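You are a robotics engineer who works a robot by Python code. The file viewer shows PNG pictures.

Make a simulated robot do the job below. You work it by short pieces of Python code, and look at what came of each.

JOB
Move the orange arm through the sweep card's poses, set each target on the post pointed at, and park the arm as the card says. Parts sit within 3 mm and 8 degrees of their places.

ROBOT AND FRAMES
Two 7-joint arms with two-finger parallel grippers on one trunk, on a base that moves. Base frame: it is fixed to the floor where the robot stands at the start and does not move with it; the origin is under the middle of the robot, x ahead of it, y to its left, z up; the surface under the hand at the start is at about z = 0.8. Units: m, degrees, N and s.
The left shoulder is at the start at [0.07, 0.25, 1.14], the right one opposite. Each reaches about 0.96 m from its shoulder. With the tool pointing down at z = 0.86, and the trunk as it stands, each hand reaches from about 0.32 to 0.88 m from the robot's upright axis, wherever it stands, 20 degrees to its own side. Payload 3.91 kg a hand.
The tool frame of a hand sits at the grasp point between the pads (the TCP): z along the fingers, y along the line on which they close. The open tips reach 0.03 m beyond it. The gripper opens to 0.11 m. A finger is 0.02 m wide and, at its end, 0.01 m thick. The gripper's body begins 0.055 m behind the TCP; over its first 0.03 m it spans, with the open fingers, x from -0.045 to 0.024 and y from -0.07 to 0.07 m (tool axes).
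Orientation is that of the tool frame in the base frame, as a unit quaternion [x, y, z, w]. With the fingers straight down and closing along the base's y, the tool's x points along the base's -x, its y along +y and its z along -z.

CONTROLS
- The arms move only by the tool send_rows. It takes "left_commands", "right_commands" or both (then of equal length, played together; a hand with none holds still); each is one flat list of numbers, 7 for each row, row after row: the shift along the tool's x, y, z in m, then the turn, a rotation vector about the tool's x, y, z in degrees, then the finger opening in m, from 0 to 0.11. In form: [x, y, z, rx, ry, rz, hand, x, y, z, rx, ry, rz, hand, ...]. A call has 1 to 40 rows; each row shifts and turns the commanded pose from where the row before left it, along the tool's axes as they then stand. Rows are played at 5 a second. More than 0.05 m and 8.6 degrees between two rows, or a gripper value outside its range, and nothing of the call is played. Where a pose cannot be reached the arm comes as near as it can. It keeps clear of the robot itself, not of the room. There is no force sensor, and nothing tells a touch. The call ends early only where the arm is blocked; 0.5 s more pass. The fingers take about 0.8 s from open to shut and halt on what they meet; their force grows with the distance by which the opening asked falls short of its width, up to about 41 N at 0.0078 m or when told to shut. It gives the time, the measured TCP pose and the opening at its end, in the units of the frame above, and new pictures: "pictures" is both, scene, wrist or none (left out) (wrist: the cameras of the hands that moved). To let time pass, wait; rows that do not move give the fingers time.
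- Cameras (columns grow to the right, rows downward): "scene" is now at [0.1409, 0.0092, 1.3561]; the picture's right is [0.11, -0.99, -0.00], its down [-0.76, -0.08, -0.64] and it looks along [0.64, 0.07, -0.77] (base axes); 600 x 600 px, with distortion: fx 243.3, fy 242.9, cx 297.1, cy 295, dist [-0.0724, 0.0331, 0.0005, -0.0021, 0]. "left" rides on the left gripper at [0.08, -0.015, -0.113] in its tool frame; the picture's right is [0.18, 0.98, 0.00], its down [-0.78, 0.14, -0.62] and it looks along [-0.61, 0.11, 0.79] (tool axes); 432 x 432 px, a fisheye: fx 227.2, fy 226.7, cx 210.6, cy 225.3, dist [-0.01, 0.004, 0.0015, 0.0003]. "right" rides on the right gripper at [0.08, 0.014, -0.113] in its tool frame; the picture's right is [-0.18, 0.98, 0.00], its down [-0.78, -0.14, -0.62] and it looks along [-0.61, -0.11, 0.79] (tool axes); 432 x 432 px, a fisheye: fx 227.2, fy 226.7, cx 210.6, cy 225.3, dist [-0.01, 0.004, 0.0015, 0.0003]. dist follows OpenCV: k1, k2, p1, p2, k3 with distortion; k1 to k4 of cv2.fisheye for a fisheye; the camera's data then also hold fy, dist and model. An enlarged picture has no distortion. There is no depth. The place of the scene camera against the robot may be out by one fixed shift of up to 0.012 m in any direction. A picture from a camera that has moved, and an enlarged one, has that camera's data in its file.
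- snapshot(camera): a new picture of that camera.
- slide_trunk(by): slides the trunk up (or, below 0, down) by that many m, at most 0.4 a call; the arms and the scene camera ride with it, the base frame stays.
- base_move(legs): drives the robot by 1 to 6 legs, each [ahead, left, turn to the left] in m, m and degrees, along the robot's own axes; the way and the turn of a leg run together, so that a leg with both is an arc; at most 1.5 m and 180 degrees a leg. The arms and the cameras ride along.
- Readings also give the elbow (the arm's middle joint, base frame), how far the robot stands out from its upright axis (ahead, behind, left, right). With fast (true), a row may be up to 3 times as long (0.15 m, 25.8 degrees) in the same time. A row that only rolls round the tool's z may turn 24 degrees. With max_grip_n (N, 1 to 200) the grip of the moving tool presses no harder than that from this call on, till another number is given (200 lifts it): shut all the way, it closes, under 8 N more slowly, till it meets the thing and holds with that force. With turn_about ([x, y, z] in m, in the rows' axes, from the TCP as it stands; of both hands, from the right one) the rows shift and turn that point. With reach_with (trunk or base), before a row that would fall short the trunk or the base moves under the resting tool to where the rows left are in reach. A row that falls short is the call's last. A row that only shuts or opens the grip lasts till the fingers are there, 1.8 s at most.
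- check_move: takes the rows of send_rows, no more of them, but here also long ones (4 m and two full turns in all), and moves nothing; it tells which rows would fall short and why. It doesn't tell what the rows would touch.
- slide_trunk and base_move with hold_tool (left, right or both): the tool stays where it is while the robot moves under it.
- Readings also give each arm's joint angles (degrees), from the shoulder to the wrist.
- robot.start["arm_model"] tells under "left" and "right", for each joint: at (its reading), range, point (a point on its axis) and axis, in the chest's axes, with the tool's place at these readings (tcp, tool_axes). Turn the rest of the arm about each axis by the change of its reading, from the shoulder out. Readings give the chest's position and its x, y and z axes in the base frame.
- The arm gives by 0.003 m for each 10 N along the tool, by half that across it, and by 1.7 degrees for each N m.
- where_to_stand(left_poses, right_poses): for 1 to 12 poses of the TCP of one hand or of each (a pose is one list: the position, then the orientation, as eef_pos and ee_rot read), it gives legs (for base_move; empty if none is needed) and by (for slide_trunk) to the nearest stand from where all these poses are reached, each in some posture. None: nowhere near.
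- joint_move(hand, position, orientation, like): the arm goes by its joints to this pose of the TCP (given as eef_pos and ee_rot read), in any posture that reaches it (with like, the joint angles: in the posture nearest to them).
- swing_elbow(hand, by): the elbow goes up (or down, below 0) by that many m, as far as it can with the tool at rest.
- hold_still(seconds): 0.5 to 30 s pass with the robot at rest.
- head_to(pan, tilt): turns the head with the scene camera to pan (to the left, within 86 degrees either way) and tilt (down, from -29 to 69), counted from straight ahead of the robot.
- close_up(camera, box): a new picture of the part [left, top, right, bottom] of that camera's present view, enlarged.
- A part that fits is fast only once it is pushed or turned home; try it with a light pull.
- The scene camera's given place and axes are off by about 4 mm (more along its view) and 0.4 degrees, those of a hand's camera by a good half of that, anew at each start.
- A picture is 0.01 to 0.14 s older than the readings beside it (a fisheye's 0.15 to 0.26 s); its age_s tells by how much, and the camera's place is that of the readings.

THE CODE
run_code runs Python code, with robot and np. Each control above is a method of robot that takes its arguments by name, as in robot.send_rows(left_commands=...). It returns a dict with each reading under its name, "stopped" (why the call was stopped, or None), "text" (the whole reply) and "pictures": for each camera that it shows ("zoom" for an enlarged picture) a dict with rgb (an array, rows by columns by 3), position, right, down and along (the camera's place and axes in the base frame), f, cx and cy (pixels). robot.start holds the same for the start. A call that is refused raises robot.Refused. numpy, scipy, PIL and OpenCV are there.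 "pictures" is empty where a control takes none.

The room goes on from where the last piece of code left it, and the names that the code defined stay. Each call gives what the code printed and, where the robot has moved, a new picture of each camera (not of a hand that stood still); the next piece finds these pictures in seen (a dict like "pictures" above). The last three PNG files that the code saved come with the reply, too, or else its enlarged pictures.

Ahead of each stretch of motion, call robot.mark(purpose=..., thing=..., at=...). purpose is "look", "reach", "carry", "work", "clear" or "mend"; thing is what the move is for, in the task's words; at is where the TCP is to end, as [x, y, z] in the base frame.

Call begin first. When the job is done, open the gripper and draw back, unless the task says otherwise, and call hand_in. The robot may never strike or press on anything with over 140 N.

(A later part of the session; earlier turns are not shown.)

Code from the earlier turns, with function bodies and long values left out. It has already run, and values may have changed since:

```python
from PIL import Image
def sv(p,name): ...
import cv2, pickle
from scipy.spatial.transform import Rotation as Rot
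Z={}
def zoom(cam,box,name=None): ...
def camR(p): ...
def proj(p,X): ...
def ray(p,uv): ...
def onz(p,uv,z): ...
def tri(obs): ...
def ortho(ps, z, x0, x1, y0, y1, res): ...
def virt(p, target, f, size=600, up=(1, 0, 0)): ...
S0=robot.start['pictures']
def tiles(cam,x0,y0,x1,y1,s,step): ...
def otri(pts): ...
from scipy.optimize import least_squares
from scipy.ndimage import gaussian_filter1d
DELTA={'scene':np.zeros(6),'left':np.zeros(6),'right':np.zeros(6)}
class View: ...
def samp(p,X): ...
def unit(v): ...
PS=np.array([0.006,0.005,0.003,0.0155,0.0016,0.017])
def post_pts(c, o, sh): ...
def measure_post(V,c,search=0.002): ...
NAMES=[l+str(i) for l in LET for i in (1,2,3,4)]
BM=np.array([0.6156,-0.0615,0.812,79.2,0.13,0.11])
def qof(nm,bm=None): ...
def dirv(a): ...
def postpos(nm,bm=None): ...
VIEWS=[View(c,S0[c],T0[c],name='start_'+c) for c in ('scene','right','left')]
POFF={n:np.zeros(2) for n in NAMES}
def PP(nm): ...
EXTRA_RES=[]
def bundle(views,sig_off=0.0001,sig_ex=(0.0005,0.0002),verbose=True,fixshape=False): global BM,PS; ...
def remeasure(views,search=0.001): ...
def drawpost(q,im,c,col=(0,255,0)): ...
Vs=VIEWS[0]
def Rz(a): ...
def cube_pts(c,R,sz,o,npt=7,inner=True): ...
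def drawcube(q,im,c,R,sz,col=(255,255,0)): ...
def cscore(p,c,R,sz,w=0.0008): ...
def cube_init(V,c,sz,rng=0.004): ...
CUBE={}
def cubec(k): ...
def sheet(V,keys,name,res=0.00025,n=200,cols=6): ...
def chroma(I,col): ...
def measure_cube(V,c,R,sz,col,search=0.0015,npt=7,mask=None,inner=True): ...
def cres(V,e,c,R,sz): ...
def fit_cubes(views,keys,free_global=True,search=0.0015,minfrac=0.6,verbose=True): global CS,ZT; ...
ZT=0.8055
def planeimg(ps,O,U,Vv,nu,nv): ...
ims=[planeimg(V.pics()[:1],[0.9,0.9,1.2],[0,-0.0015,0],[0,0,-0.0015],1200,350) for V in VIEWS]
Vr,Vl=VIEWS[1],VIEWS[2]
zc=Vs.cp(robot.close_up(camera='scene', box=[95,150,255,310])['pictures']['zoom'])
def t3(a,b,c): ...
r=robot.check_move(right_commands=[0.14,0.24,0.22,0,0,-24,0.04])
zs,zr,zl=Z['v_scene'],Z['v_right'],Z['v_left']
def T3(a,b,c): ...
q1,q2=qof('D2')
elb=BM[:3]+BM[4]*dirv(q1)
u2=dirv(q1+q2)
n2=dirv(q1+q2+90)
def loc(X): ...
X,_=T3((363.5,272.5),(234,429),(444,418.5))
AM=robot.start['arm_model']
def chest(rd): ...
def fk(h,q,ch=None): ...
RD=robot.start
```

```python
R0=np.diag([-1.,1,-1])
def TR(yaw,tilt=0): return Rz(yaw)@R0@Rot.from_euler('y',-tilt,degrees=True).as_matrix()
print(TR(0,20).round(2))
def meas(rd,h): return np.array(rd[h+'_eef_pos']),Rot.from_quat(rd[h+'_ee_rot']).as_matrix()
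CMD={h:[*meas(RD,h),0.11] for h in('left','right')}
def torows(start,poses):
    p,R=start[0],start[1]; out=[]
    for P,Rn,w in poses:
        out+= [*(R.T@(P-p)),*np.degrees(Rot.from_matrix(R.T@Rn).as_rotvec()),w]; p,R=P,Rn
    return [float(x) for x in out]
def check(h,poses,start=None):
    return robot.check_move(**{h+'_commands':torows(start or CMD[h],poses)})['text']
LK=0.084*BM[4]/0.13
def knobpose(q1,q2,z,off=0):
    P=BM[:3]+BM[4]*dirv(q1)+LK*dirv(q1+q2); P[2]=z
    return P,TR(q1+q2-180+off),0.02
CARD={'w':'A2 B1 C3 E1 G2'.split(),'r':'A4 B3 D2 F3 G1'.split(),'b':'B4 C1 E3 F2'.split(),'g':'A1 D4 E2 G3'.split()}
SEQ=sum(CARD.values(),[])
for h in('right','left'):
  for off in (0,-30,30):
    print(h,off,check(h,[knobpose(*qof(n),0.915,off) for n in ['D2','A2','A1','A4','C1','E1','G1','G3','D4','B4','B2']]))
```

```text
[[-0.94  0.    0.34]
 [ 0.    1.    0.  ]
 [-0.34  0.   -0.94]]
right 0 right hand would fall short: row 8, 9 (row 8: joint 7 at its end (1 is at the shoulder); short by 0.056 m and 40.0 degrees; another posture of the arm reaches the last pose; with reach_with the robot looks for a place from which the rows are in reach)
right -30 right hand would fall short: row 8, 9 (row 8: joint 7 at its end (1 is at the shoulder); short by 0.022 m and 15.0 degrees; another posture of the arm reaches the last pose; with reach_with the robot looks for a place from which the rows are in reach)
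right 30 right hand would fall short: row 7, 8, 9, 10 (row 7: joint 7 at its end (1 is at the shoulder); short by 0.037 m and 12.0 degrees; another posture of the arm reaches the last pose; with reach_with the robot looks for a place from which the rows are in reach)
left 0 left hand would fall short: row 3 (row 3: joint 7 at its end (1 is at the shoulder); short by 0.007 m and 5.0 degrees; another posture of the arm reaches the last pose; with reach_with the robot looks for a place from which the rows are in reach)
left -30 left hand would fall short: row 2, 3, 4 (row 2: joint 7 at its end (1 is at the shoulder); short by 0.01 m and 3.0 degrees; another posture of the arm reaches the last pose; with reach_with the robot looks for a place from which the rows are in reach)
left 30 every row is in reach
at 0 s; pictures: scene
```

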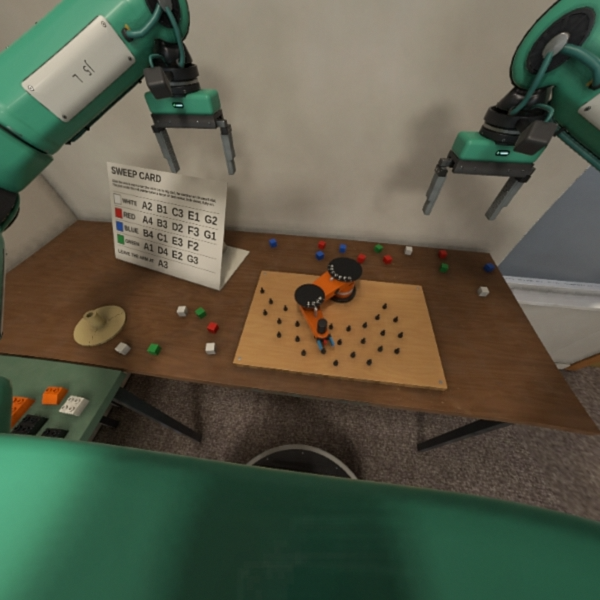

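```python
from scipy.spatial.transform import Slerp
def sm(x): x=np.clip(x,0,1); return x*x*(3-2*x)
def blend(pts,rad):
    pts=[np.asarray(p,float) for p in pts]; out=[pts[0]]
    rad=[rad]*len(pts) if np.isscalar(rad) else [0]+list(rad)+[0]
    for i in range(1,len(pts)-1):
        a,b,c=pts[i-1:i+2]; la,lc=np.linalg.norm(a-b),np.linalg.norm(c-b)
        ra=min(rad[i],la*(1 if i==1 else 0.5)); rc=min(rad[i],lc*(1 if i==len(pts)-2 else 0.5))
        A=b+(a-b)/la*ra; C=b+(c-b)/lc*rc
        for t in np.linspace(0,1,30): out.append((1-t)**2*A+2*t*(1-t)*b+t*t*C)
    out.append(pts[-1]); out=np.array(out); s=np.r_[0,np.cumsum(np.linalg.norm(np.diff(out,axis=0),axis=1)+1e-9)]
    u=np.linspace(0,s[-1],400); return np.stack([np.interp(u,s,out[:,k]) for k in range(3)],-1)
def timed(P,Rs,v=0.22,om=38,ramp=0.7,vfun=None):
    # returns fractional indices of the dense path, one per row
    dp=np.linalg.norm(np.diff(P,axis=0),axis=1); da=np.degrees((Rs[:-1].inv()*Rs[1:]).magnitude())
    vv=v if vfun is None else vfun(P[1:])
    dt=gaussian_filter1d(np.maximum(dp/vv,da/om),8,mode='nearest'); dt=np.maximum(dt,np.maximum(dp/0.24,da/42))+1e-9; s=np.r_[0,np.cumsum(dt)]; S=s[-1]
    r=min(ramp,max(np.sqrt(S*ramp),0.2)); T=max(S+r,2*r); N=max(1,int(np.ceil(T/0.2-1e-6))); T=N*0.2
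    t=np.linspace(0,T,2001); w=np.minimum(sm(t/r),sm((T-t)/r)); c=np.cumsum(w); c=c/c[-1]*S
    return np.interp(np.interp(np.arange(1,N+1)*0.2,t,c),s,np.arange(len(P)))
def sample(P,Rs,idx):
    sl=Slerp(np.arange(len(P)),Rs); idx=np.clip(idx,0,len(P)-1)
    return [(np.array([np.interp(i,np.arange(len(P)),P[:,k]) for k in range(3)]),sl(i).as_matrix()) for i in idx]
def path(start,pts,R1,w=None,rad=0.06,rot=(0,1),wat=0.0,**kw):
    P=blend([start[0]]+list(pts),rad); u=np.linspace(0,1,len(P))
    x=np.clip((u-rot[0])/(rot[1]-rot[0]),0,1)
    if rot!=(0,1): x=0.5*x+0.5*sm(x)
    Rs=Slerp([0,1],Rot.from_matrix([start[1],R1]))(x)
    idx=timed(P,Rs,**kw); w=start[2] if w is None else w
    return [(p,R,w if i/(len(P)-1)>=wat else start[2]) for (p,R),i in zip(sample(P,Rs,idx),idx)]
LOG=[]
def run(left=None,right=None,pictures='wrist',quiet=False,**kw):
    global RD
    pl={h:p for h,p in(('left',left),('right',right)) if p}; n=max(len(p) for p in pl.values())
    pl={h:p+[p[-1]]*(n-len(p)) for h,p in pl.items()}
    for a in range(0,n,40):
        args={h+'_commands':torows(CMD[h],p[a:a+40]) for h,p in pl.items()}
        r=robot.send_rows(**args,pictures=pictures if a+40>=n else 'none',**kw); RD=r
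        for h,p in pl.items(): CMD[h]=list(p[min(a+40,n)-1])
        if r['stopped']: print('STOPPED',r['stopped']); print(r['text']); raise RuntimeError('stopped')
    for h in pl:
        p,R=meas(r,h); LOG.append((h,r['time_s'],CMD[h][0].copy(),CMD[h][1].copy(),p,R,r[h+'_width']))
        if not quiet: print(h,'t',r['time_s'],'n',n,'at',p,'err mm',(1000*(p-CMD[h][0])).round(1),'deg',np.degrees(Rot.from_matrix(R@CMD[h][1].T).as_rotvec()).round(2),'w',r[h+'_width'],'q',r[h+'_joint angles'],'chest z',r['chest position'][2])
    if 'short' in r['text'] : print(r['text'])
    return r
OFF=25
Pk,Rk,_=knobpose(*qof('D2'),0.975,OFF)
pl=path(CMD['left'],[Pk+[0.01,0.015,0.06],Pk],Rk,w=0.05,rad=0.12,wat=0.3)
pw=np.r_[CUBE['w2'][:2],0.925]
pr=path(CMD['right'],[pw+[-0.005,0.012,0.06],pw],TR(CUBE['w2'][2]),w=0.045,rad=0.12,wat=0.3)
print(len(pl),len(pr),check('left',pl),check('right',pr))
robot.mark(purpose='reach',thing='orange arm knob',at=Pk.round(4).tolist())
r=run(left=pl,right=pr,pictures='both'); print(r['text'])
```

```text
13 12 every row is in reach every row is in reach
left t 3.8 n 13 at [ 0.44   -0.0103  0.9764] err mm [-2.2 -0.8  1.4] deg [-0.11 -0.3  -0.18] w 0.05 q [101.4, 18.7, -97.5, 115.0, -82.2, 81.8, -35.8] chest z 1.1425
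right t 3.8 n 13 at [ 0.6706 -0.4919  0.9283] err mm [-0.3  0.3  3.3] deg [-0.12 -0.23  0.11] w 0.0453 q [87.2, 57.0, -88.8, 73.2, -91.4, 88.2, -161.3] chest z 1.1425
time_s: 3.8
left_eef_pos: [0.44, -0.0103, 0.9764]
left_ee_rot: [-0.415, 0.91, -0.002, 0.002]
left_width: 0.05
left_joint angles: [101.4, 18.7, -97.5, 115.0, -82.2, 81.8, -35.8]
left_elbow: [0.4476, 0.3586, 1.2185]
right_eef_pos: [0.6706, -0.4919, 0.9283]
right_ee_rot: [0.022, 1.0, -0.001, 0.002]
right_width: 0.0453
right_joint angles: [87.2, 57.0, -88.8, 73.2, -91.4, 88.2, -161.3]
right_elbow: [0.3026, -0.5742, 1.1317]
left joints allow a turn about the tool's z of: [130.0, -250.0]
right joints allow a turn about the tool's z of: [330.0, -10.0]
trunk travel left (down, up): [-0.575, 0.365]
robot x, y, heading: [0.001, -0.0022, -0.1]
stands out: [0.718, 0.29, 0.423, 0.645]
chest position: [0.0033, -0.0011, 1.1425]
chest axes: [[1.0, 0.0, -0.004], [0.0, 1.0, 0.0014], [0.004, -0.0014, 1.0]]
head pan, tilt: [6.2, 50.0]
at 4 s; pictures: scene, right, left
```

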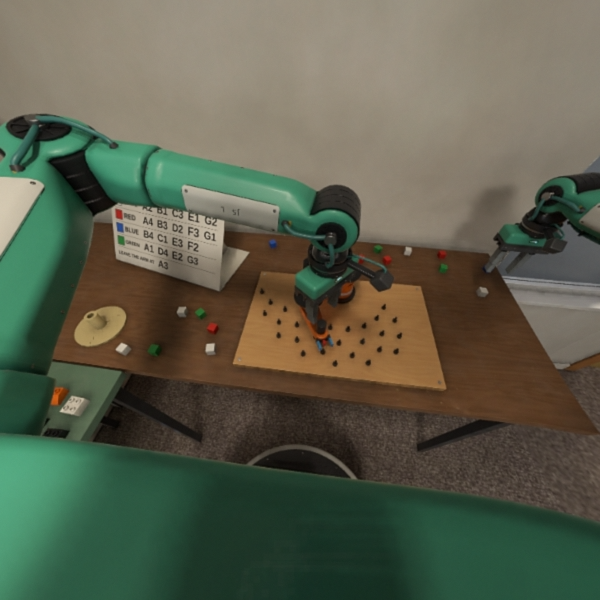

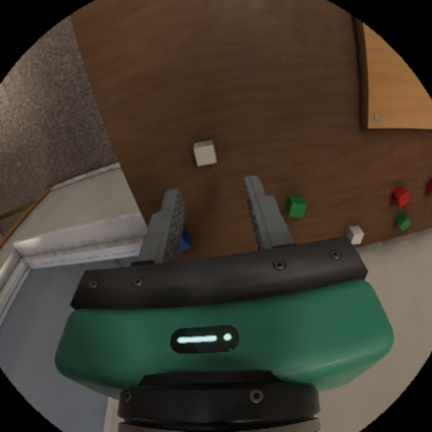

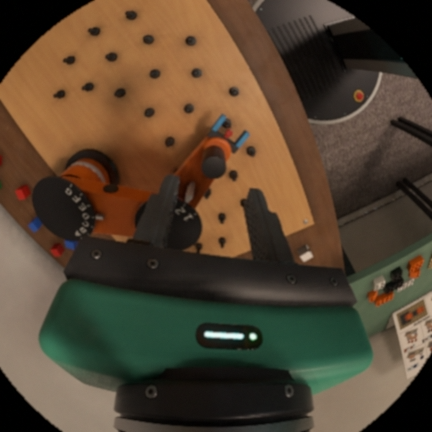

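```python
def rel(rd,h,p):
    P,R=meas(rd,h); return (1000*R.T@(p['position']-P)).round(1), (camR(p)@R).round(4)
sn={h:robot.snapshot(camera=h) for h in('left','right','scene')}
print(sn['left']['text'])
for h in('left','right'):
    print(h,rel(robot.start,h,S0[h])); print(rel(r,h,r['pictures'][h]),r['pictures'][h]['age_s']); print(rel(r,h,sn[h]['pictures'][h]))
print(r['pictures']['scene']['position'],sn['scene']['pictures']['scene']['position'],sn['scene']['pictures']['scene']['along'],S0['scene']['position'])
```

```text
taken
left (array([  79.5,  -13.7, -115.3]), array([[ 0.1771,  0.9842, -0.0001],
       [-0.7752,  0.1394, -0.6162],
       [-0.6064,  0.1093,  0.7876]]))
(array([  78.6,  -15.5, -113.6]), array([[ 0.1802,  0.9836, -0.001 ],
       [-0.7758,  0.1415, -0.6149],
       [-0.6047,  0.1116,  0.7886]])) 0.158
(array([  78.6,  -15.5, -113.6]), array([[ 0.1802,  0.9836, -0.001 ],
       [-0.7758,  0.1415, -0.6149],
       [-0.6047,  0.1116,  0.7886]]))
right (array([  80. ,   15.8, -113.3]), array([[-0.1776,  0.9841, -0.0001],
       [-0.7755, -0.14  , -0.6156],
       [-0.6058, -0.1093,  0.7881]]))
(array([  79.7,   15.4, -112.4]), array([[-0.1784,  0.984 ,  0.001 ],
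       [-0.777 , -0.1402, -0.6137],
       [-0.6037, -0.1103,  0.7895]])) 0.224
(array([  79.7,   15.4, -112.4]), array([[-0.1784,  0.984 ,  0.001 ],
       [-0.777 , -0.1402, -0.6137],
       [-0.6037, -0.1103,  0.7895]]))
[0.1405 0.0073 1.3594] [0.1405 0.0073 1.3594] [ 0.6362  0.0708 -0.7683] [0.1409 0.0092 1.3561]
at 4 s; pictures: none, as the robot has not moved
```

```python
def getview(cam,targets=(),size=None,name='',maxtiles=14,rad=0.013,maxr=205):
    raw=robot.snapshot(camera=cam)['pictures'][cam]; V=View(cam,raw,[],RD,name or cam+'@%.1f'%RD['time_s'])
    if cam!='scene': V.cmd=(CMD[cam][0].copy(),CMD[cam][1].copy())
    n=raw['rgb'].shape[0]; size=size or (100 if cam=='scene' else 96); p=V.cp(raw); todo=[]
    for X in targets:
        X=np.asarray(X,float); uv=proj(p,X)
        if cam!='scene' and np.hypot(uv[0]-p['cx'],uv[1]-p['cy'])>maxr: continue
        m=p['f']*rad/np.linalg.norm(X-p['position'])*1.25+2
        if uv.min()>m and uv.max()<n-m: todo.append((uv,m))
    while todo and len(V.tiles)<maxtiles:
        s=int(max(size,2*todo[0][1]+6)); U=np.array([t[0] for t in todo]); M=np.array([t[1] for t in todo])[:,None]; best=None
        for dx in np.linspace(-1,1,7):
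            for dy in np.linspace(-1,1,7):
                c=U[0]+np.array([dx,dy])*(s/2-M[0,0]-0.01); ins=(np.abs(U-c)+M<=s/2).all(1)
                if best is None or ins.sum()>best.sum(): best=ins
        best[0]=True; c=((U-M)[best].min(0)+(U+M)[best].max(0))/2; c=np.clip(np.round(c-s/2),0,n-s).astype(int)
        V.tiles.append(robot.close_up(camera=cam,box=[int(c[0]),int(c[1]),int(c[0]+s),int(c[1]+s)])['pictures']['zoom'])
        todo=[t for t,b in zip(todo,best) if not b]
    return V
def knobtop(q1,q2): return BM[:3]+BM[4]*dirv(q1)+0.084*BM[4]/0.13*dirv(q1+q2)+[0,0,0.0905*BM[4]/0.13]
posts=lambda: [PP(n)+[0,0,0.008] for n in NAMES]
V1=getview('left',[knobtop(*qof('D2'))]+posts(),name='L_hoverknob')
V2=getview('right',[cubec(k) for k in('w2','g2','w1','r3','g1')],name='R_hoverw2',rad=0.018)
V3=getview('scene',posts()+[cubec(k) for k in CUBE],name='scene2')
print(len(V1.tiles),len(V2.tiles),len(V3.tiles))
remeasure([V1,V3],0.005)
for V in(V1,V3): print(V.name,[(k,(1000*e['sh']).round(1).tolist()) for k,e in V.E.items()])
VIEWS+=[V1,V3]
bundle(VIEWS,verbose=False); remeasure([V1,V3],0.0015); bundle(VIEWS)
Image.fromarray(ortho(V1.pics(),BM[2],0.36,0.68,-0.3,0.2,0.0005)).save('a.png')
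```

```text
6 3 7
L_hoverknob [('A2', [-2.0, 4.8]), ('B1', [-2.2, 4.6]), ('B2', [-2.2, 4.4]), ('C2', [-2.8, 4.2]), ('C4', [-0.0, 4.6]), ('D1', [-3.4, 3.6]), ('D3', [0.2, 4.6]), ('D4', [1.8, 4.2]), ('E2', [2.6, 3.4]), ('E3', [3.6, 2.6]), ('E4', [3.2, 3.4]), ('F1', [3.6, -0.8]), ('F2', [3.8, 0.8]), ('F3', [3.8, 2.0]), ('F4', [3.8, 2.8]), ('G1', [3.8, 0.4]), ('G2', [4.0, 1.2]), ('G3', [4.0, 2.0]), ('G4', [3.8, 2.8])]
scene2 [('A1', [-0.0, -0.0]), ('A2', [-0.0, -0.2]), ('A3', [-0.0, -0.2]), ('B1', [-0.0, -0.4]), ('B2', [-0.0, -0.4]), ('B3', [-0.0, -0.2]), ('C1', [-0.0, -0.4]), ('C2', [-0.0, -0.4]), ('C4', [-0.0, -0.0]), ('D1', [-0.0, -0.4]), ('D2', [-0.2, -0.2]), ('D3', [-0.2, -0.2]), ('D4', [-0.0, -0.0]), ('E1', [-0.2, -0.2]), ('E2', [-0.2, -0.2]), ('E3', [-0.0, -0.0]), ('E4', [-0.0, -0.0]), ('F1', [-0.0, -0.4]), ('F2', [-0.0, -0.2]), ('F3', [-0.0, -0.0]), ('F4', [-0.0, -0.2]), ('G1', [-0.2, -0.2]), ('G2', [-0.0, -0.2]), ('G3', [-0.0, -0.2]), ('G4', [-0.0, -0.2])]
BM [ 0.61649 -0.06278  0.81871 79.1183   0.12934  0.10939] sd [0.00081 0.00059 0.00207 0.12338 0.00044 0.00037]
PS [ 5.68  5.26  2.73 16.18  2.71 16.24]
scene [0.139 0.118 0.291] [ 0.24 -3.33  9.63] sd [0.04 0.08 0.1 ] [1.54 1.86 2.  ]
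left [0.089 0.198 0.175] [-2.45 -0.09  0.14] sd [0.05 0.08 0.1 ] [1.35 1.22 1.33]
right [-0.21  -0.1   -0.351] [-1.19  2.4   1.33] sd [0.06 0.08 0.1 ] [1.01 1.29 1.31]
   start_scene 25 rms mm 0.066 [ 0.01 -0.01 -0.  ] [-0.11 -0.1   0.09] 0.1
   start_right 19 rms mm 0.125 [-0.   -0.   -0.01] [-0.01  0.02  0.01] 0.12
   start_left 22 rms mm 0.133 [-0.  0.  0.] [ 0.01 -0.05 -0.04] 0.01
   L_hoverknob 1 rms mm 0.238 [0.01 0.   0.  ] [-0.03  0.05  0.04] 0.09
   scene2 25 rms mm 0.066 [-0.01  0.01  0.  ] [ 0.11  0.1  -0.09] 0.1
max off 0.07
at 4 s; pictures: a.png
```

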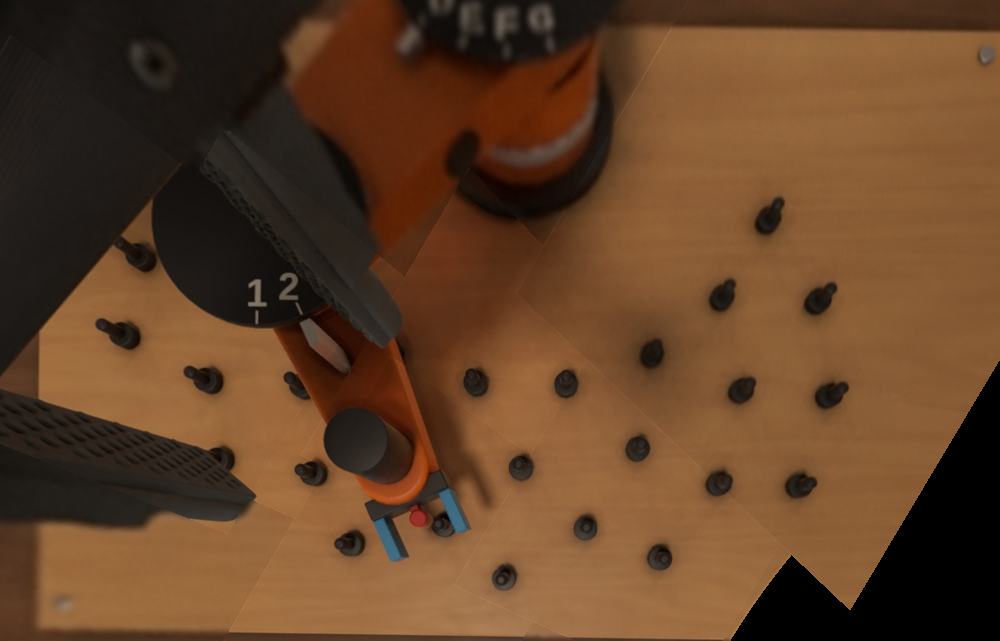

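```python
def bundle(views,sig_off=0.00005,sig_ex=(0.0005,0.0002),verbose=True,nit=8,showviews=True):
    global BM,PS
    cams=['scene','left','right']; pk=[]
    for V in views:
        if not V.E: pk.append(None); continue
        es=list(V.E.items())
        pk.append(dict(idx=np.concatenate([[NAMES.index(k)]*len(e['n']) for k,e in es]).astype(int),
          **{f:np.concatenate([e[f] for k,e in es]) for f in('A','B','rad','n')},
          w=np.concatenate([[1/(0.0003+0.6*e['px'])]*len(e['n']) for k,e in es])))
    nv=len(views)
    x=np.concatenate([BM,PS]+[DELTA[c] for c in cams]+[np.r_[V.extra,getattr(V,'bias',0)] for V in views])
    sc=np.concatenate([[1e-3,1e-3,1e-3,.2,1e-3,1e-3],[1e-3]*6]+[[3e-3]*3+[1e-3]*3]*3+[[3e-3]*3+[1e-3]*4]*nv)
    def vres(j,x,C):
        V,k=views[j],pk[j]; e=x[30+7*j:37+7*j]; sh=x[6:12]; i=cams.index(V.cam)
        o,R=V.pose(x[12+6*i:18+6*i],e[:6]); P=C[k['idx']]+k['rad']*(k['A']@sh)[:,None]; P[:,2]+=k['B']@sh
        return ((((P-o)@R.T)*k['n']).sum(1)+e[6])*k['w']
    def Cof(x): return np.array([postpos(n,x[:6]) for n in NAMES])
    def pri(x):
        D={c:x[12+6*i:18+6*i] for i,c in enumerate(cams)}; ex=x[30:].reshape(nv,7)
        o=[D['scene'][:3]/0.007,D['scene'][3:]/0.008,D['left'][:3]/0.004,D['left'][3:]/0.002,D['right'][:3]/0.004,D['right'][3:]/0.002,
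             (ex[:,:3]/sig_ex[0]).ravel(),(ex[:,3:6]/sig_ex[1]).ravel(),ex[:,6]/0.0002,(x[6:12]-[0.006,0.005,0.003,0.0155,0.0016,0.017])/0.001]
        for f in EXTRA_RES: o.append(f(D,x[:6]))
        return np.concatenate(o)
    for n in NAMES: POFF[n]=np.zeros(2)
    for it in range(nit):
        n=len(x); r0=pri(x); J=np.empty((len(r0),n))
        for i in range(n): xx=x.copy(); xx[i]+=1e-3*sc[i]; J[:,i]=(pri(xx)-r0)/1e-3
        H=J.T@J; g=J.T@r0; C0=Cof(x); Cd=[]
        for i in range(6): xx=x.copy(); xx[i]+=1e-3*sc[i]; Cd.append(Cof(xx))
        rs=[]
        for j,V in enumerate(views):
            if pk[j] is None: rs.append(None); continue
            r=vres(j,x,C0); rs.append(r); ci=cams.index(V.cam); ids=list(range(12))+list(range(12+6*ci,18+6*ci))+list(range(30+7*j,37+7*j))
            Jv=np.empty((len(r),len(ids)))
            for a,i in enumerate(ids): xx=x.copy(); xx[i]+=1e-3*sc[i]; Jv[:,a]=(vres(j,xx,Cd[i] if i<6 else C0)-r)/1e-3
            w=np.ones_like(r) if it<2 else 1/(1+(r/0.7)**2)
            H[np.ix_(ids,ids)]+=Jv.T@(Jv*w[:,None]); g[ids]+=Jv.T@(w*r)
        dx=-np.linalg.solve(H+1e-9*np.eye(n),g); x=x+dx*sc
        if it>2 and np.abs(dx).max()<0.003: break
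    sd=np.sqrt(np.diag(np.linalg.inv(H+1e-9*np.eye(len(x)))))*sc
    BM=x[:6].copy(); PS=x[6:12].copy()
    for i,c in enumerate(cams): DELTA[c]=x[12+6*i:18+6*i].copy()
    for V,e in zip(views,x[30:].reshape(nv,7)): V.extra=e[:6].copy(); V.bias=e[6]
    if verbose:
        print('BM',BM.round(5),'sd',sd[:6].round(5)); print('PS',(1000*PS).round(2))
        for i,c in enumerate(cams): print(c,np.degrees(DELTA[c][:3]).round(3),(1000*DELTA[c][3:]).round(2),'sd',np.degrees(sd[12+6*i:15+6*i]).round(2),(1000*sd[15+6*i:18+6*i]).round(2))
        if showviews:
          for V,r,k in zip(views,rs,pk):
            if k is not None: print('  ',V.name,len(V.E),'rms mm',round(1000*np.sqrt(np.mean((r/k['w'])**2)),3),np.degrees(V.extra[:3]).round(2),(1000*V.extra[3:]).round(2),round(1000*V.bias,2))
remeasure([V1],0.005); bundle(VIEWS,verbose=False); remeasure([V1],0.002); bundle(VIEWS)
ims=[]
for n in('E3','G1','B2'):
    q=virt(V1.best(PP(n)+[0,0,0.008]),PP(n)+[0,0,0.008],3500,400,up=(0,0.01,1)); im=q['rgb'].copy(); drawpost(q,im,PP(n)); ims.append(np.vstack([im,q['rgb']]))
Image.fromarray(np.hstack(ims)).save('a.png')
```

```text
BM [ 0.61446 -0.06356  0.81621 78.98734  0.12997  0.10995] sd [0.0006  0.00059 0.00159 0.12288 0.00025 0.00021]
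PS [ 5.77  5.23  2.79 16.25  2.76 16.33]
scene [0.132 0.001 0.203] [-1.24 -0.17  6.97] sd [0.04 0.08 0.1 ] [1.48 1.33 1.57]
left [0.136 0.255 0.049] [-1.49 -1.4  -1.19] sd [0.04 0.08 0.1 ] [0.98 1.16 1.24]
right [-0.211 -0.001 -0.428] [-2.87  0.22 -0.12] sd [0.09 0.08 0.1 ] [0.87 1.14 1.31]
   start_scene 25 rms mm 0.075 [ 0. -0. -0.] [-0.05 -0.04  0.08] 0.05
   start_right 19 rms mm 0.15 [-0.   -0.   -0.01] [-0.03  0.   -0.  ] 0.07
   start_left 22 rms mm 0.153 [-0.   -0.    0.01] [ 0.03 -0.07  0.  ] -0.04
   L_hoverknob 19 rms mm 0.164 [ 0.01  0.01 -0.01] [-0.05  0.05 -0.01] 0.05
   scene2 25 rms mm 0.074 [-0.  0.  0.] [ 0.05  0.04 -0.07] 0.05
at 4 s; pictures: a.png
```

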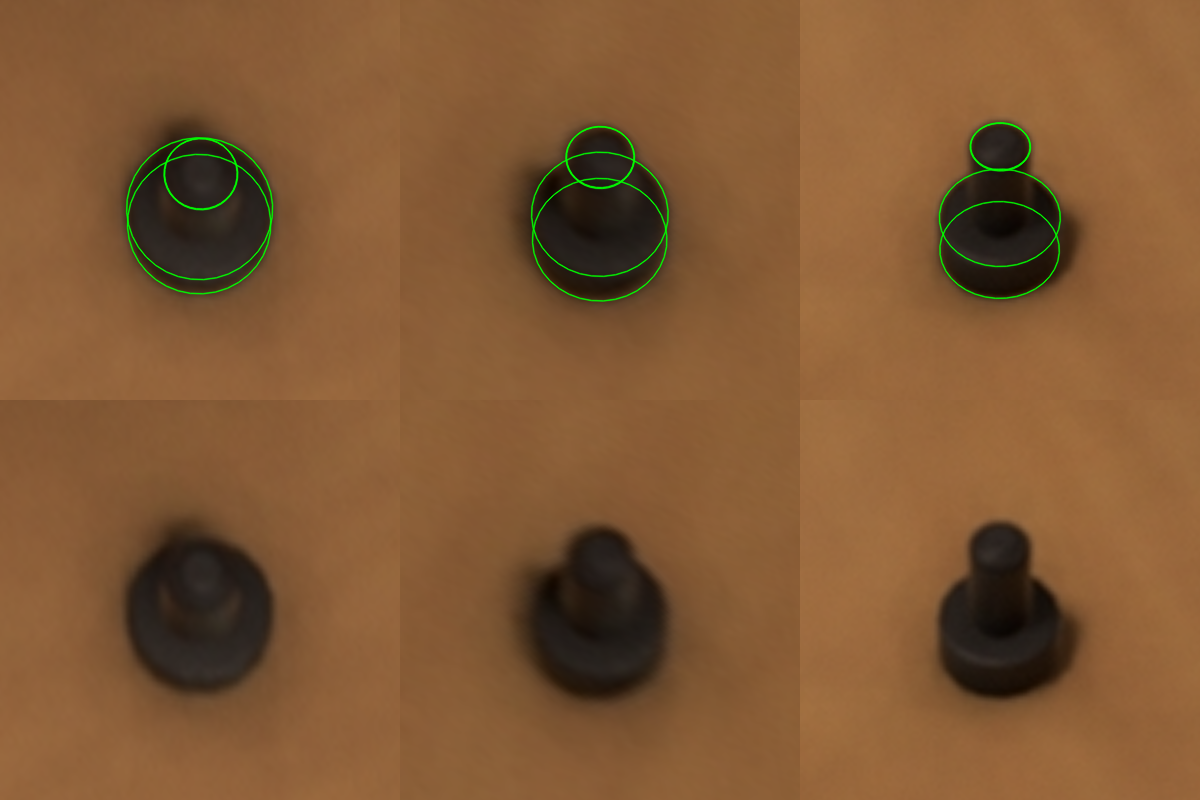

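```python
EXTRA_RES[:]=[lambda D,bm:(bm[4:6]-[0.13,0.11])/0.0001]
MNT={h:[] for h in('left','right')}
def addmnt(rd,h,p):
    P,R=meas(rd,h); MNT[h].append((R.T@(p['position']-P),camR(p)@R))
for h,V in(('left',V1),('right',V2)): addmnt(robot.start,h,S0[h]); addmnt(RD,h,V.raw)
NOM={'left':np.array([0.08,-0.015,-0.113]),'right':np.array([0.08,0.014,-0.113])}
def mount(h):
    t=np.mean([m[0] for m in MNT[h]],0); n=len(MNT[h]); t=(t*n/0.8**2+NOM[h]/0.3**2)/(n/0.8**2+1/0.3**2)
    return t,Rot.from_matrix([m[1] for m in MNT[h]]).mean().as_matrix()
def tcp(V):
    t,M=mount(V.cam); R=V.R.T@M; return V.o-R@t,R
for V in(V1,V2):
    P,R=tcp(V); print(P.round(4),(1000*(P-V.cmd[0])).round(1),np.degrees(Rot.from_matrix(R@V.cmd[1].T).as_rotvec()).round(2))
def fingerbox(V,w,sgn):
    P,R=tcp(V); return [P+R@np.array([x,sgn*(w/2+y),z]) for z in(0.03,0.0) for x,y in((0.01,0),(0.01,0.01),(-0.01,0.01),(-0.01,0))]
ims=[]
FT={}
for V,w in((V1,0.05),(V2,0.045)):
    P,R=tcp(V); Vt=getview(V.cam,[P+R@[0.0,s*(w/2+0.005),0.02] for s in(-1,1)],size=80,rad=0.02); FT[V.cam]=Vt; row=[]
    for s in(-1,1):
        X=P+R@[0.0,s*(w/2+0.005),0.02]; q=virt(Vt.best(X,0.01),X,1600,400,up=R@[1,0,0]); im=q['rgb'].copy(); im=np.clip(im*1.8,0,255).astype(np.uint8)
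        uv=proj(q,np.array(fingerbox(V,w,s)))
        for i,j in((0,1),(1,2),(2,3),(3,0),(0,4),(1,5),(3,7)): cv2.line(im,tuple((uv[i]*16).astype(int)),tuple((uv[j]*16).astype(int)),(0,255,0),1,cv2.LINE_AA,4)
        row.append(im)
    ims.append(np.hstack(row))
Image.fromarray(np.vstack(ims)).save('a.png')
```

```text
[ 0.4411 -0.0098  0.9766] [-1.1 -0.3  1.6] [-0.14 -0.26 -0.09]
[ 0.6708 -0.4909  0.9276] [-0.1  1.2  2.6] [-0.13 -0.15  0.08]
at 4 s; pictures: a.png
```

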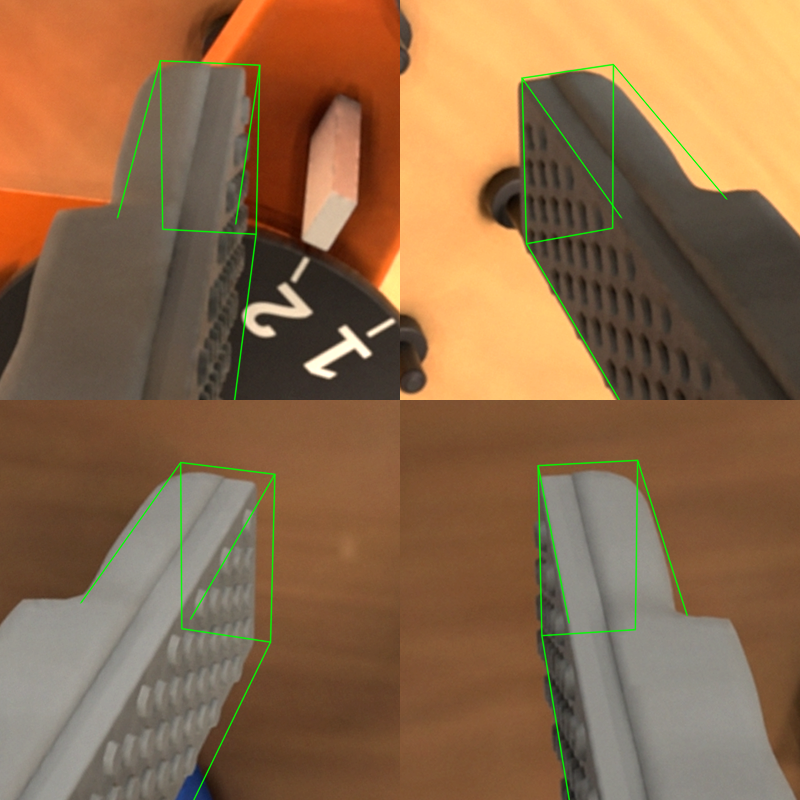

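```python
bundle(VIEWS,verbose=False); print(BM)
def fit_circle(V,c,r,sign=None,search=0.002,angs=None,feat=None):
    c=np.array(c,float)
    for it in range(3):
        p=V.best(c,r+0.002)
        if p is None: return None
        a=np.radians(np.arange(0,360,10) if angs is None else angs); rad=np.stack([np.cos(a),np.sin(a),0*a],-1); ss=np.arange(-search,search,0.00005)
        I=gaussian_filter1d(samp(p,c+rad[:,None]*(r+ss)[None,:,None]),3,axis=1)
        G=np.linalg.norm(np.gradient(I,axis=1),axis=-1) if feat is None else -np.gradient(feat(I),axis=1)
        s=ss[G.argmax(1)]; w=np.sqrt(np.clip(G.max(1),0,None)); A=np.c_[rad[:,:2],np.ones(len(a))]
        f=least_squares(lambda x:(A@x-s)*w/w.mean()/0.0002,np.zeros(3),loss='cauchy',x_scale=1e-3); c[:2]+=f.x[:2]; r+=f.x[2]; search=max(0.0008,search/2)
    return c,r,np.median(np.abs(A@f.x-s))
def ik2(P,L2):
    d=P[:2]-BM[:2]; r=np.linalg.norm(d); q2=np.arccos((r*r-BM[4]**2-L2**2)/(2*BM[4]*L2)); q1=np.arctan2(d[1],d[0])-np.arctan2(L2*np.sin(q2),BM[4]+L2*np.cos(q2))
    return np.degrees(q1)%360,np.degrees(q2)
kc=fit_circle(V1,knobtop(*qof('D2')),0.011); print(kc,knobtop(*qof('D2')))
def ptrtop(nm): return PP(nm)+[0,0,0.0522]
pc=fit_circle(V1,ptrtop('D2'),0.0035,search=0.0015); print(pc,ptrtop('D2'),ik2(pc[0],0.11),qof('D2'))
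q=virt(V1.pics(),knobtop(*qof('D2'))+[-0.01,-0.005,-0.01],1800,600); im=q['rgb'].copy()
def drawcirc(q,im,c,r,col=(0,255,0)):
    a=np.radians(np.arange(0,361,10)); cv2.polylines(im,[(proj(q,c+r*np.stack([np.cos(a),np.sin(a),0*a],-1))*16).astype(np.int32)],False,col,1,cv2.LINE_AA,4)
drawcirc(q,im,kc[0],kc[1]); drawcirc(q,im,pc[0],pc[1]); drawcirc(q,im,BM[:3]+0.13*dirv(qof('D2')[0])+[0,0,0.089],0.036)
Image.fromarray(im).save('a.png')
```

```text
[ 0.61439334 -0.06355415  0.81609148 78.98703026  0.13000592  0.1099855 ]
(array([ 0.43968598, -0.01195412,  0.9065956 ]), np.float64(0.010864284473247915), np.float64(5.7065857151569405e-05)) [ 0.43954689 -0.01239044  0.9065956 ]
(array([ 0.41559232, -0.02267539,  0.86829148]), np.float64(0.003264689157792263), np.float64(5.3384738763800164e-05)) [ 0.41580906 -0.02295277  0.86829148] (np.float64(139.02175482970358), np.float64(64.77002391915266)) (np.float64(138.98703025937684), 65)
at 4 s; pictures: a.png
```

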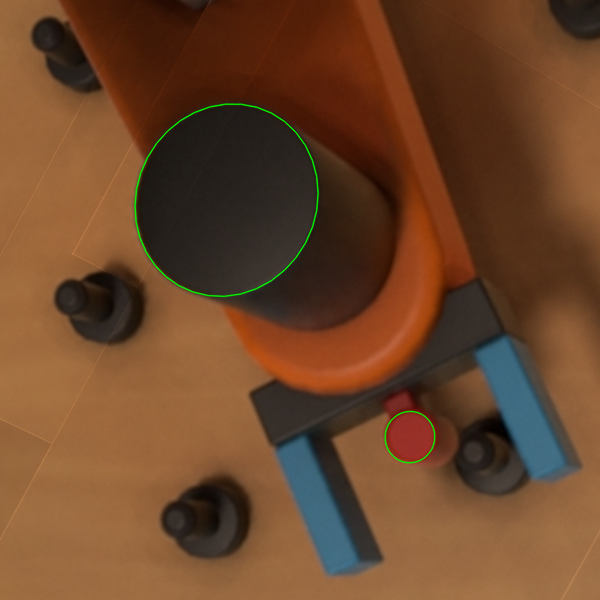

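```python
def resync(V):
    P,R=tcp(V); CMD[V.cam][0]=P; CMD[V.cam][1]=R
resync(V1); resync(V2)
LK=0.084; ZK=0.912
Pk,Rk,_=knobpose(*qof('D2'),ZK,OFF); Pk=Pk+Rk@[0,0.0008,0]
pl=path(CMD['left'],[Pk],Rk,v=0.1,ramp=0.5)
pl+=[(Pk,Rk,0.0)]
robot.mark(purpose='reach',thing='orange arm knob',at=Pk.round(4).tolist())
r=run(left=pl,pictures='both',max_grip_n=25)
def armview(nm,name=None,ntile=4):
    q1,q2=qof(nm); near=sorted(NAMES,key=lambda n:np.linalg.norm(PP(n)-PP(nm)))[:12]
    V=getview('left',[ptrtop(nm)-[0,0,0.01],PP(nm)+[0,0,0.008]]+[PP(n)+[0,0,0.008] for n in near],name=name or 'L_'+nm,maxtiles=ntile,size=110)
    addmnt(RD,'left',V.raw); remeasure([V],0.003); P,R=tcp(V)
    print(nm,'tcp-cmd',(1000*(P-V.cmd[0])).round(1),np.degrees(Rot.from_matrix(R@V.cmd[1].T).as_rotvec()).round(2),'posts',len(V.E),'mean shift',(1000*np.mean([np.linalg.norm(e['sh']) for e in V.E.values()])).round(2) if V.E else None)
    return V
V=armview('D2'); VIEWS.append(V); bundle(VIEWS,showviews=False)
pc=fit_circle(V,ptrtop('D2'),0.0033,search=0.0015); print(pc,ik2(pc[0],0.11),qof('D2'))
q=virt(V.pics(),ptrtop('D2')+[0.02,0.01,0.0],900,600); sv(q,'a.png')
```

```text
left t 6.5 n 7 at [ 0.4383 -0.0098  0.9133] err mm [-0.6  2.1  1.3] deg [0.31 0.14 0.19] w 0.0218 q [96.0, 17.6, -102.2, 115.0, -89.2, 78.4, -34.1] chest z 1.1425
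D2 tcp-cmd [-2.   1.5  0.4] [0.26 0.12 0.21] posts 12 mean shift 0.46
BM [ 0.6145  -0.06348  0.81576 78.9904   0.13007  0.11002] sd [0.00039 0.00056 0.00142 0.12245 0.00007 0.00006]
PS [ 5.78  5.2   2.8  16.24  2.77 16.31]
scene [0.135 0.002 0.202] [-1.38  0.06  6.88] sd [0.04 0.08 0.1 ] [1.44 1.08 1.18]
left [0.152 0.257 0.035] [-1.3  -1.37 -1.32] sd [0.04 0.08 0.1 ] [0.62 1.1  1.22]
right [-0.207  0.    -0.428] [-2.91  0.06 -0.03] sd [0.09 0.08 0.1 ] [0.76 1.08 1.25]
(array([ 0.41518397, -0.02301433,  0.86795782]), np.float64(0.0039517174797384785), np.float64(0.0002350191231730509)) (np.float64(139.3205545691665), np.float64(64.43558231040709)) (np.float64(138.99040108679742), 65)
at 7 s; pictures: scene, left, a.png
```

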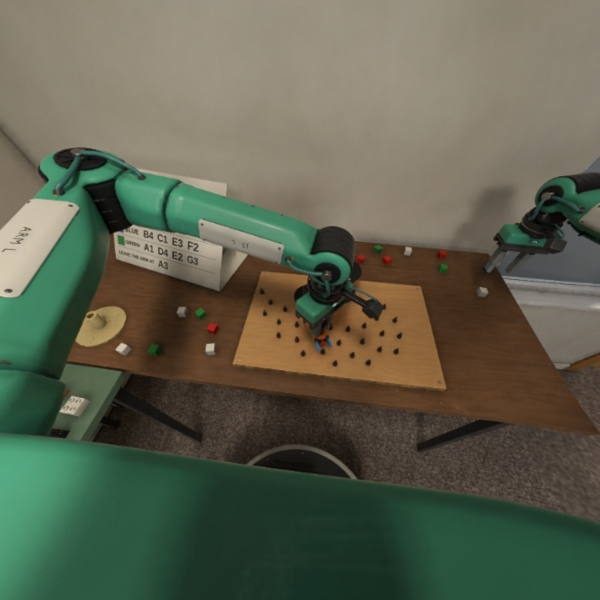

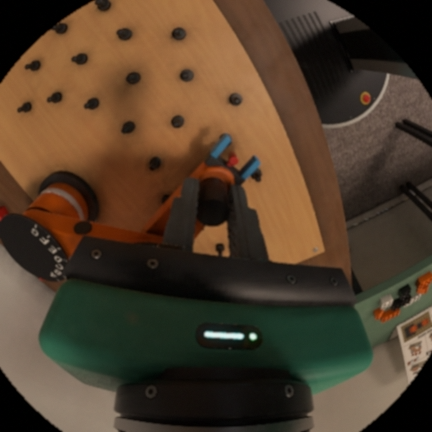

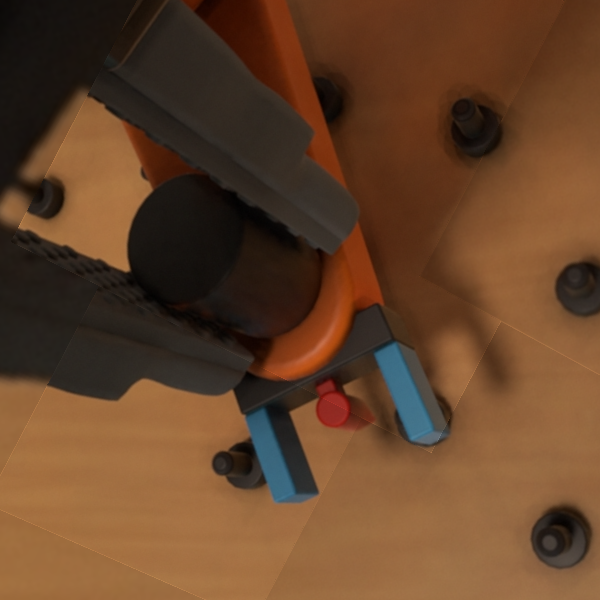

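```python
P,R=tcp(V); Vt=getview('left',[P+R@[0,0,0.012]],size=110,rad=0.03)
Vt.extra=V.extra
kc=fit_circle(Vt,knobtop(*qof('D2'))+[0,0,-0.0005],0.011,search=0.003); print(kc,'knob in tool',(1000*R.T@(kc[0]-P)).round(2), 'tcp',P)
X=P+R@[0,0,0.015]; q=virt(Vt.best(X,0.01),X,1700,700,up=R@[1,0,0]); im=np.clip(q['rgb']*2.2,0,255).astype(np.uint8)
for s in(-1,1):
    uv=proj(q,np.array(fingerbox(Vt,0.0218,s)))
    for i,j in((0,1),(1,2),(2,3),(3,0),(0,4),(1,5),(3,7)): cv2.line(im,tuple((uv[i]*16).astype(int)),tuple((uv[j]*16).astype(int)),(0,255,0),1,cv2.LINE_AA,4)
drawcirc(q,im,kc[0],kc[1],(255,0,255)); drawcirc(q,im,knobtop(*qof('D2'))+[0,0,-0.0005],0.011,(0,255,255)); drawcirc(q,im,ptrtop('D2'),0.0033,(0,255,255))
Image.fromarray(im).save('a.png')
print(mount('left')[0],[(1000*m[0]).round(1) for m in MNT['left']])
```

```text
(array([ 0.43855321, -0.00924633,  0.90580356]), np.float64(0.010933829823176403), np.float64(5.6062552460725726e-05)) knob in tool [-1.89 -0.5   6.61] tcp [ 0.43695156 -0.01038369  0.91240749]
[ 0.07992539 -0.0148426  -0.11322731] [array([  79.5,  -13.7, -115.3]), array([  78.6,  -15.5, -113.6]), array([  81.2,  -14.1, -112.4])]
at 7 s; pictures: a.png
```

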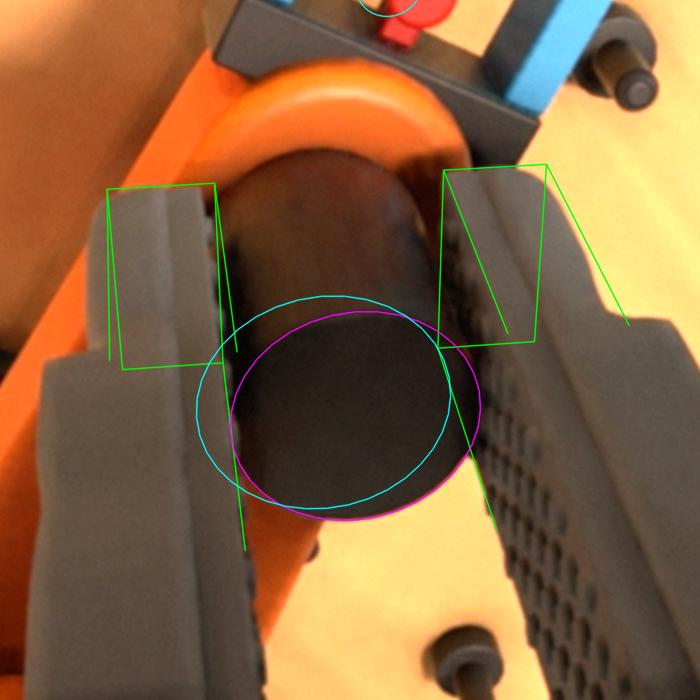

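```python
print(r['text']); print(r['pictures']['scene']['position'],r['pictures']['scene']['along'],r['pictures']['scene']['right'],r['pictures']['left']['position'],V.raw['position'],Vt.raw['position'])
P,R,_,_=fk('left',r['left_joint angles']); print(P,tcp(V)[0])
pr_=robot.snapshot(camera='right')['pictures']['right']; print(pr_['position'],V2.raw['position'])
```

```text
time_s: 6.5
left_eef_pos: [0.4383, -0.0098, 0.9133]
left_ee_rot: [-0.416, 0.909, 0.003, 0.0]
left_width: 0.0218
left_joint angles: [96.0, 17.6, -102.2, 115.0, -89.2, 78.4, -34.1]
left_elbow: [0.4553, 0.3544, 1.179]
right_eef_pos: [0.671, -0.4918, 0.9281]
right_ee_rot: [0.023, 1.0, 0.0, 0.001]
right_width: 0.0453
right_joint angles: [87.2, 57.0, -88.8, 73.1, -91.4, 88.3, -161.3]
right_elbow: [0.3026, -0.5742, 1.1317]
left joints allow a turn about the tool's z of: [130.0, -210.0]
trunk travel left (down, up): [-0.575, 0.365]
robot x, y, heading: [0.001, -0.0022, -0.1]
stands out: [0.718, 0.29, 0.418, 0.645]
chest position: [0.0035, -0.0011, 1.1425]
chest axes: [[1.0, 0.0, -0.0042], [0.0, 1.0, 0.0015], [0.0042, -0.0015, 1.0]]
head pan, tilt: [6.2, 50.0]
[0.1408 0.0072 1.3593] [ 0.636   0.0708 -0.7684] [ 0.1083 -0.9941 -0.002 ] [ 0.3962 -0.0811  1.0254] [ 0.3962 -0.0811  1.0254] [ 0.3962 -0.0811  1.0254]
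[ 0.4319152  -0.009882    0.91363946] [ 0.43695156 -0.01038369  0.91240749]
[ 0.5916 -0.4728  1.0401] [ 0.5912 -0.4728  1.0403]
at 7 s; pictures: none, as the robot has not moved
```

```python
KT=np.array([-0.0015,-0.0005,0.0])   # knob in the tool frame
CMD['left'][0]=CMD['left'][0]+np.array([-0.001,0.00075,0.0002])
def kpose(q1,q2):
    P,R,_=knobpose(q1,q2,ZK,OFF); return P-R@KT,R
QNOW=np.array(qof('D2'))
def kpath(qa,qb,dwell=3,corr=np.zeros(3),v=0.16):
    t=np.linspace(0,1,300); ps=[kpose(*(np.array(qa)*(1-s)+np.array(qb)*s)) for s in t]
    P=np.array([p[0] for p in ps]); P=P+np.outer(1-t,CMD['left'][0]-P[0])+np.outer(t,corr)
    e=Rot.from_matrix(CMD['left'][1]@ps[0][1].T).as_rotvec()
    Rs=Rot.from_rotvec(np.outer(1-t,e))*Rot.from_matrix([p[1] for p in ps])
    out=[(p,R,0.0) for p,R in sample(P,Rs,timed(P,Rs,v=v,ramp=0.6))]
    return out+[out[-1]]*dwell
ERR=[]
def armstate(V,nm):
    q1,q2=qof(nm); P,R=tcp(V); k0=P+R@KT; k0[2]=BM[2]+0.09
    kc=fit_circle(V,k0,0.011,search=0.002); q=ik2(kc[0],0.084)
    return np.array(q),kc,R.T@(kc[0]-P)
def click(nm,corr=np.zeros(3),show=True):
    global QNOW
    q0=np.array(RD['left_joint angles']); pl=kpath(QNOW,qof(nm),corr=corr)
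    robot.mark(purpose='work',thing='orange arm to pose '+nm,at=pl[-1][0].round(4).tolist())
    r=run(left=pl,pictures='both',quiet=True); QNOW=np.array(qof(nm))
    return look_arm(nm,q0)
def look_arm(nm,q0=None):
    q1,q2=qof(nm); near=sorted(NAMES,key=lambda n:np.linalg.norm(PP(n)-PP(nm)))[:10]
    V=getview('left',[],name='L_'+nm); P,R=tcp(V)
    V=getview('left',[P+R@[0.012,0,0.02],PP(nm)+[0,0,0.008]]+[PP(n)+[0,0,0.008] for n in near],name='L_'+nm,maxtiles=4,size=110,rad=0.02)
    addmnt(RD,'left',V.raw); remeasure([V],0.003); P,R=tcp(V); V.nm=nm; VIEWS.append(V)
    q,kc,kt=armstate(V,nm); e=P-V.cmd[0]
    print(nm,'t',RD['time_s'],'tcp-cmd',(1000*e).round(1),np.degrees(Rot.from_matrix(R@V.cmd[1].T).as_rotvec()).round(2),'posts',len(V.E),'shift',(1000*np.mean([np.linalg.norm(e['sh']) for e in V.E.values()])).round(2) if V.E else None,
          'dq',(q-qof(nm)).round(2),'knob in tool',(1000*kt).round(1),'r',round(1000*kc[1],1),'w',RD['left_width'],'joints',RD['left_joint angles'])
    ERR.append(('left',e,Rot.from_matrix(R@V.cmd[1].T).as_rotvec(),q0,np.array(RD['left_joint angles']),V))
    V.sc=Vs.cp(RD['pictures']['scene']) if 'scene' in RD['pictures'] else None
    return V
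def armpic(V,n=400):
    nm=V.nm; q=virt(V.pics(),ptrtop(nm)+[0,0,-0.005],1.5*n,n); im=q['rgb'].copy()
    drawcirc(q,im,ptrtop(nm),0.0033); drawcirc(q,im,PP(nm)+[0,0,0.005],0.008,(0,255,255)); cv2.putText(im,nm,(5,25),0,0.8,(255,255,255),2); return im
V=click('A2'); Image.fromarray(armpic(V,600)).save('a.png')
```

```text
A2 t 9.4 tcp-cmd [-0.8  0.6  0.4] [ 0.1   0.55 -0.12] posts 12 shift 1.16 dq [ 0.39 -0.13] knob in tool [-1.5 -1.3  6.6] r 11.1 w 0.0218 joints [96.1, 32.4, -103.1, 102.1, -86.8, 79.5, -122.2]
at 9 s; pictures: scene, left, a.png
```

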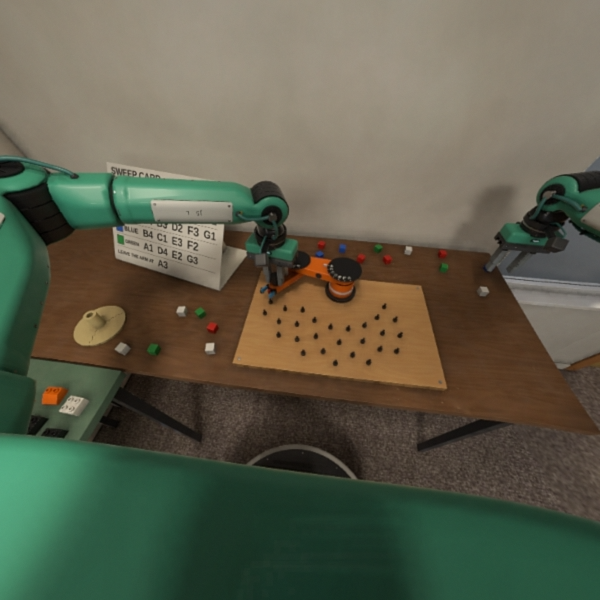

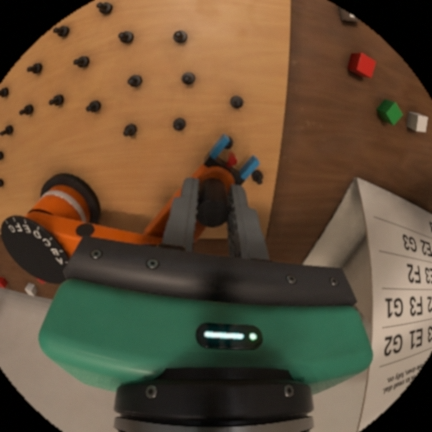

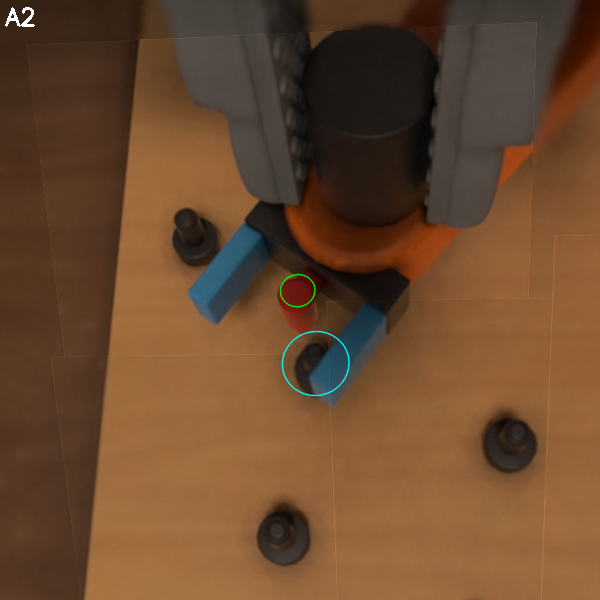

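```python
bundle(VIEWS)
q,kc,kt=armstate(V,'A2'); print(q-qof('A2'),kt)
z=zoom('scene',[265,225,365,325]); sv(z,'a.png')
```

```text
BM [ 0.61368 -0.06293  0.81559 78.9556   0.13015  0.11008] sd [0.00026 0.00026 0.00142 0.0894  0.00007 0.00006]
PS [ 5.79  5.18  2.8  16.24  2.77 16.31]
scene [ 0.137 -0.021  0.174] [-2.38  0.68  6.15] sd [0.04 0.06 0.07] [0.87 1.03 1.14]
left [ 0.136  0.272 -0.007] [-0.18 -1.2  -1.32] sd [0.04 0.06 0.07] [0.39 0.92 1.14]
right [-0.222  0.019 -0.458] [-2.61 -0.67 -0.65] sd [0.09 0.07 0.08] [0.48 1.04 1.22]
   start_scene 25 rms mm 0.077 [ 0. -0. -0.] [-0.05 -0.04  0.08] 0.05
   start_right 19 rms mm 0.15 [-0.    0.   -0.01] [-0.03 -0.01 -0.01] 0.06
   start_left 22 rms mm 0.157 [-0.03 -0.    0.02] [-0.17 -0.34 -0.04] -0.04
   L_hoverknob 19 rms mm 0.161 [-0.    0.    0.01] [-0.12 -0.15  0.35] 0.05
   scene2 25 rms mm 0.075 [-0.  0.  0.] [ 0.05  0.04 -0.07] 0.05
   L_D2 12 rms mm 0.255 [ 0.01  0.01 -0.01] [ 0.09  0.2  -0.29] 0.02
   L_A2 12 rms mm 0.213 [ 0.02 -0.01 -0.01] [ 0.2   0.28 -0.03] 0.04
[ 0.02914826 -0.41644605] [-0.00186299  0.00011391  0.00674797]
at 9 s; pictures: a.png
```

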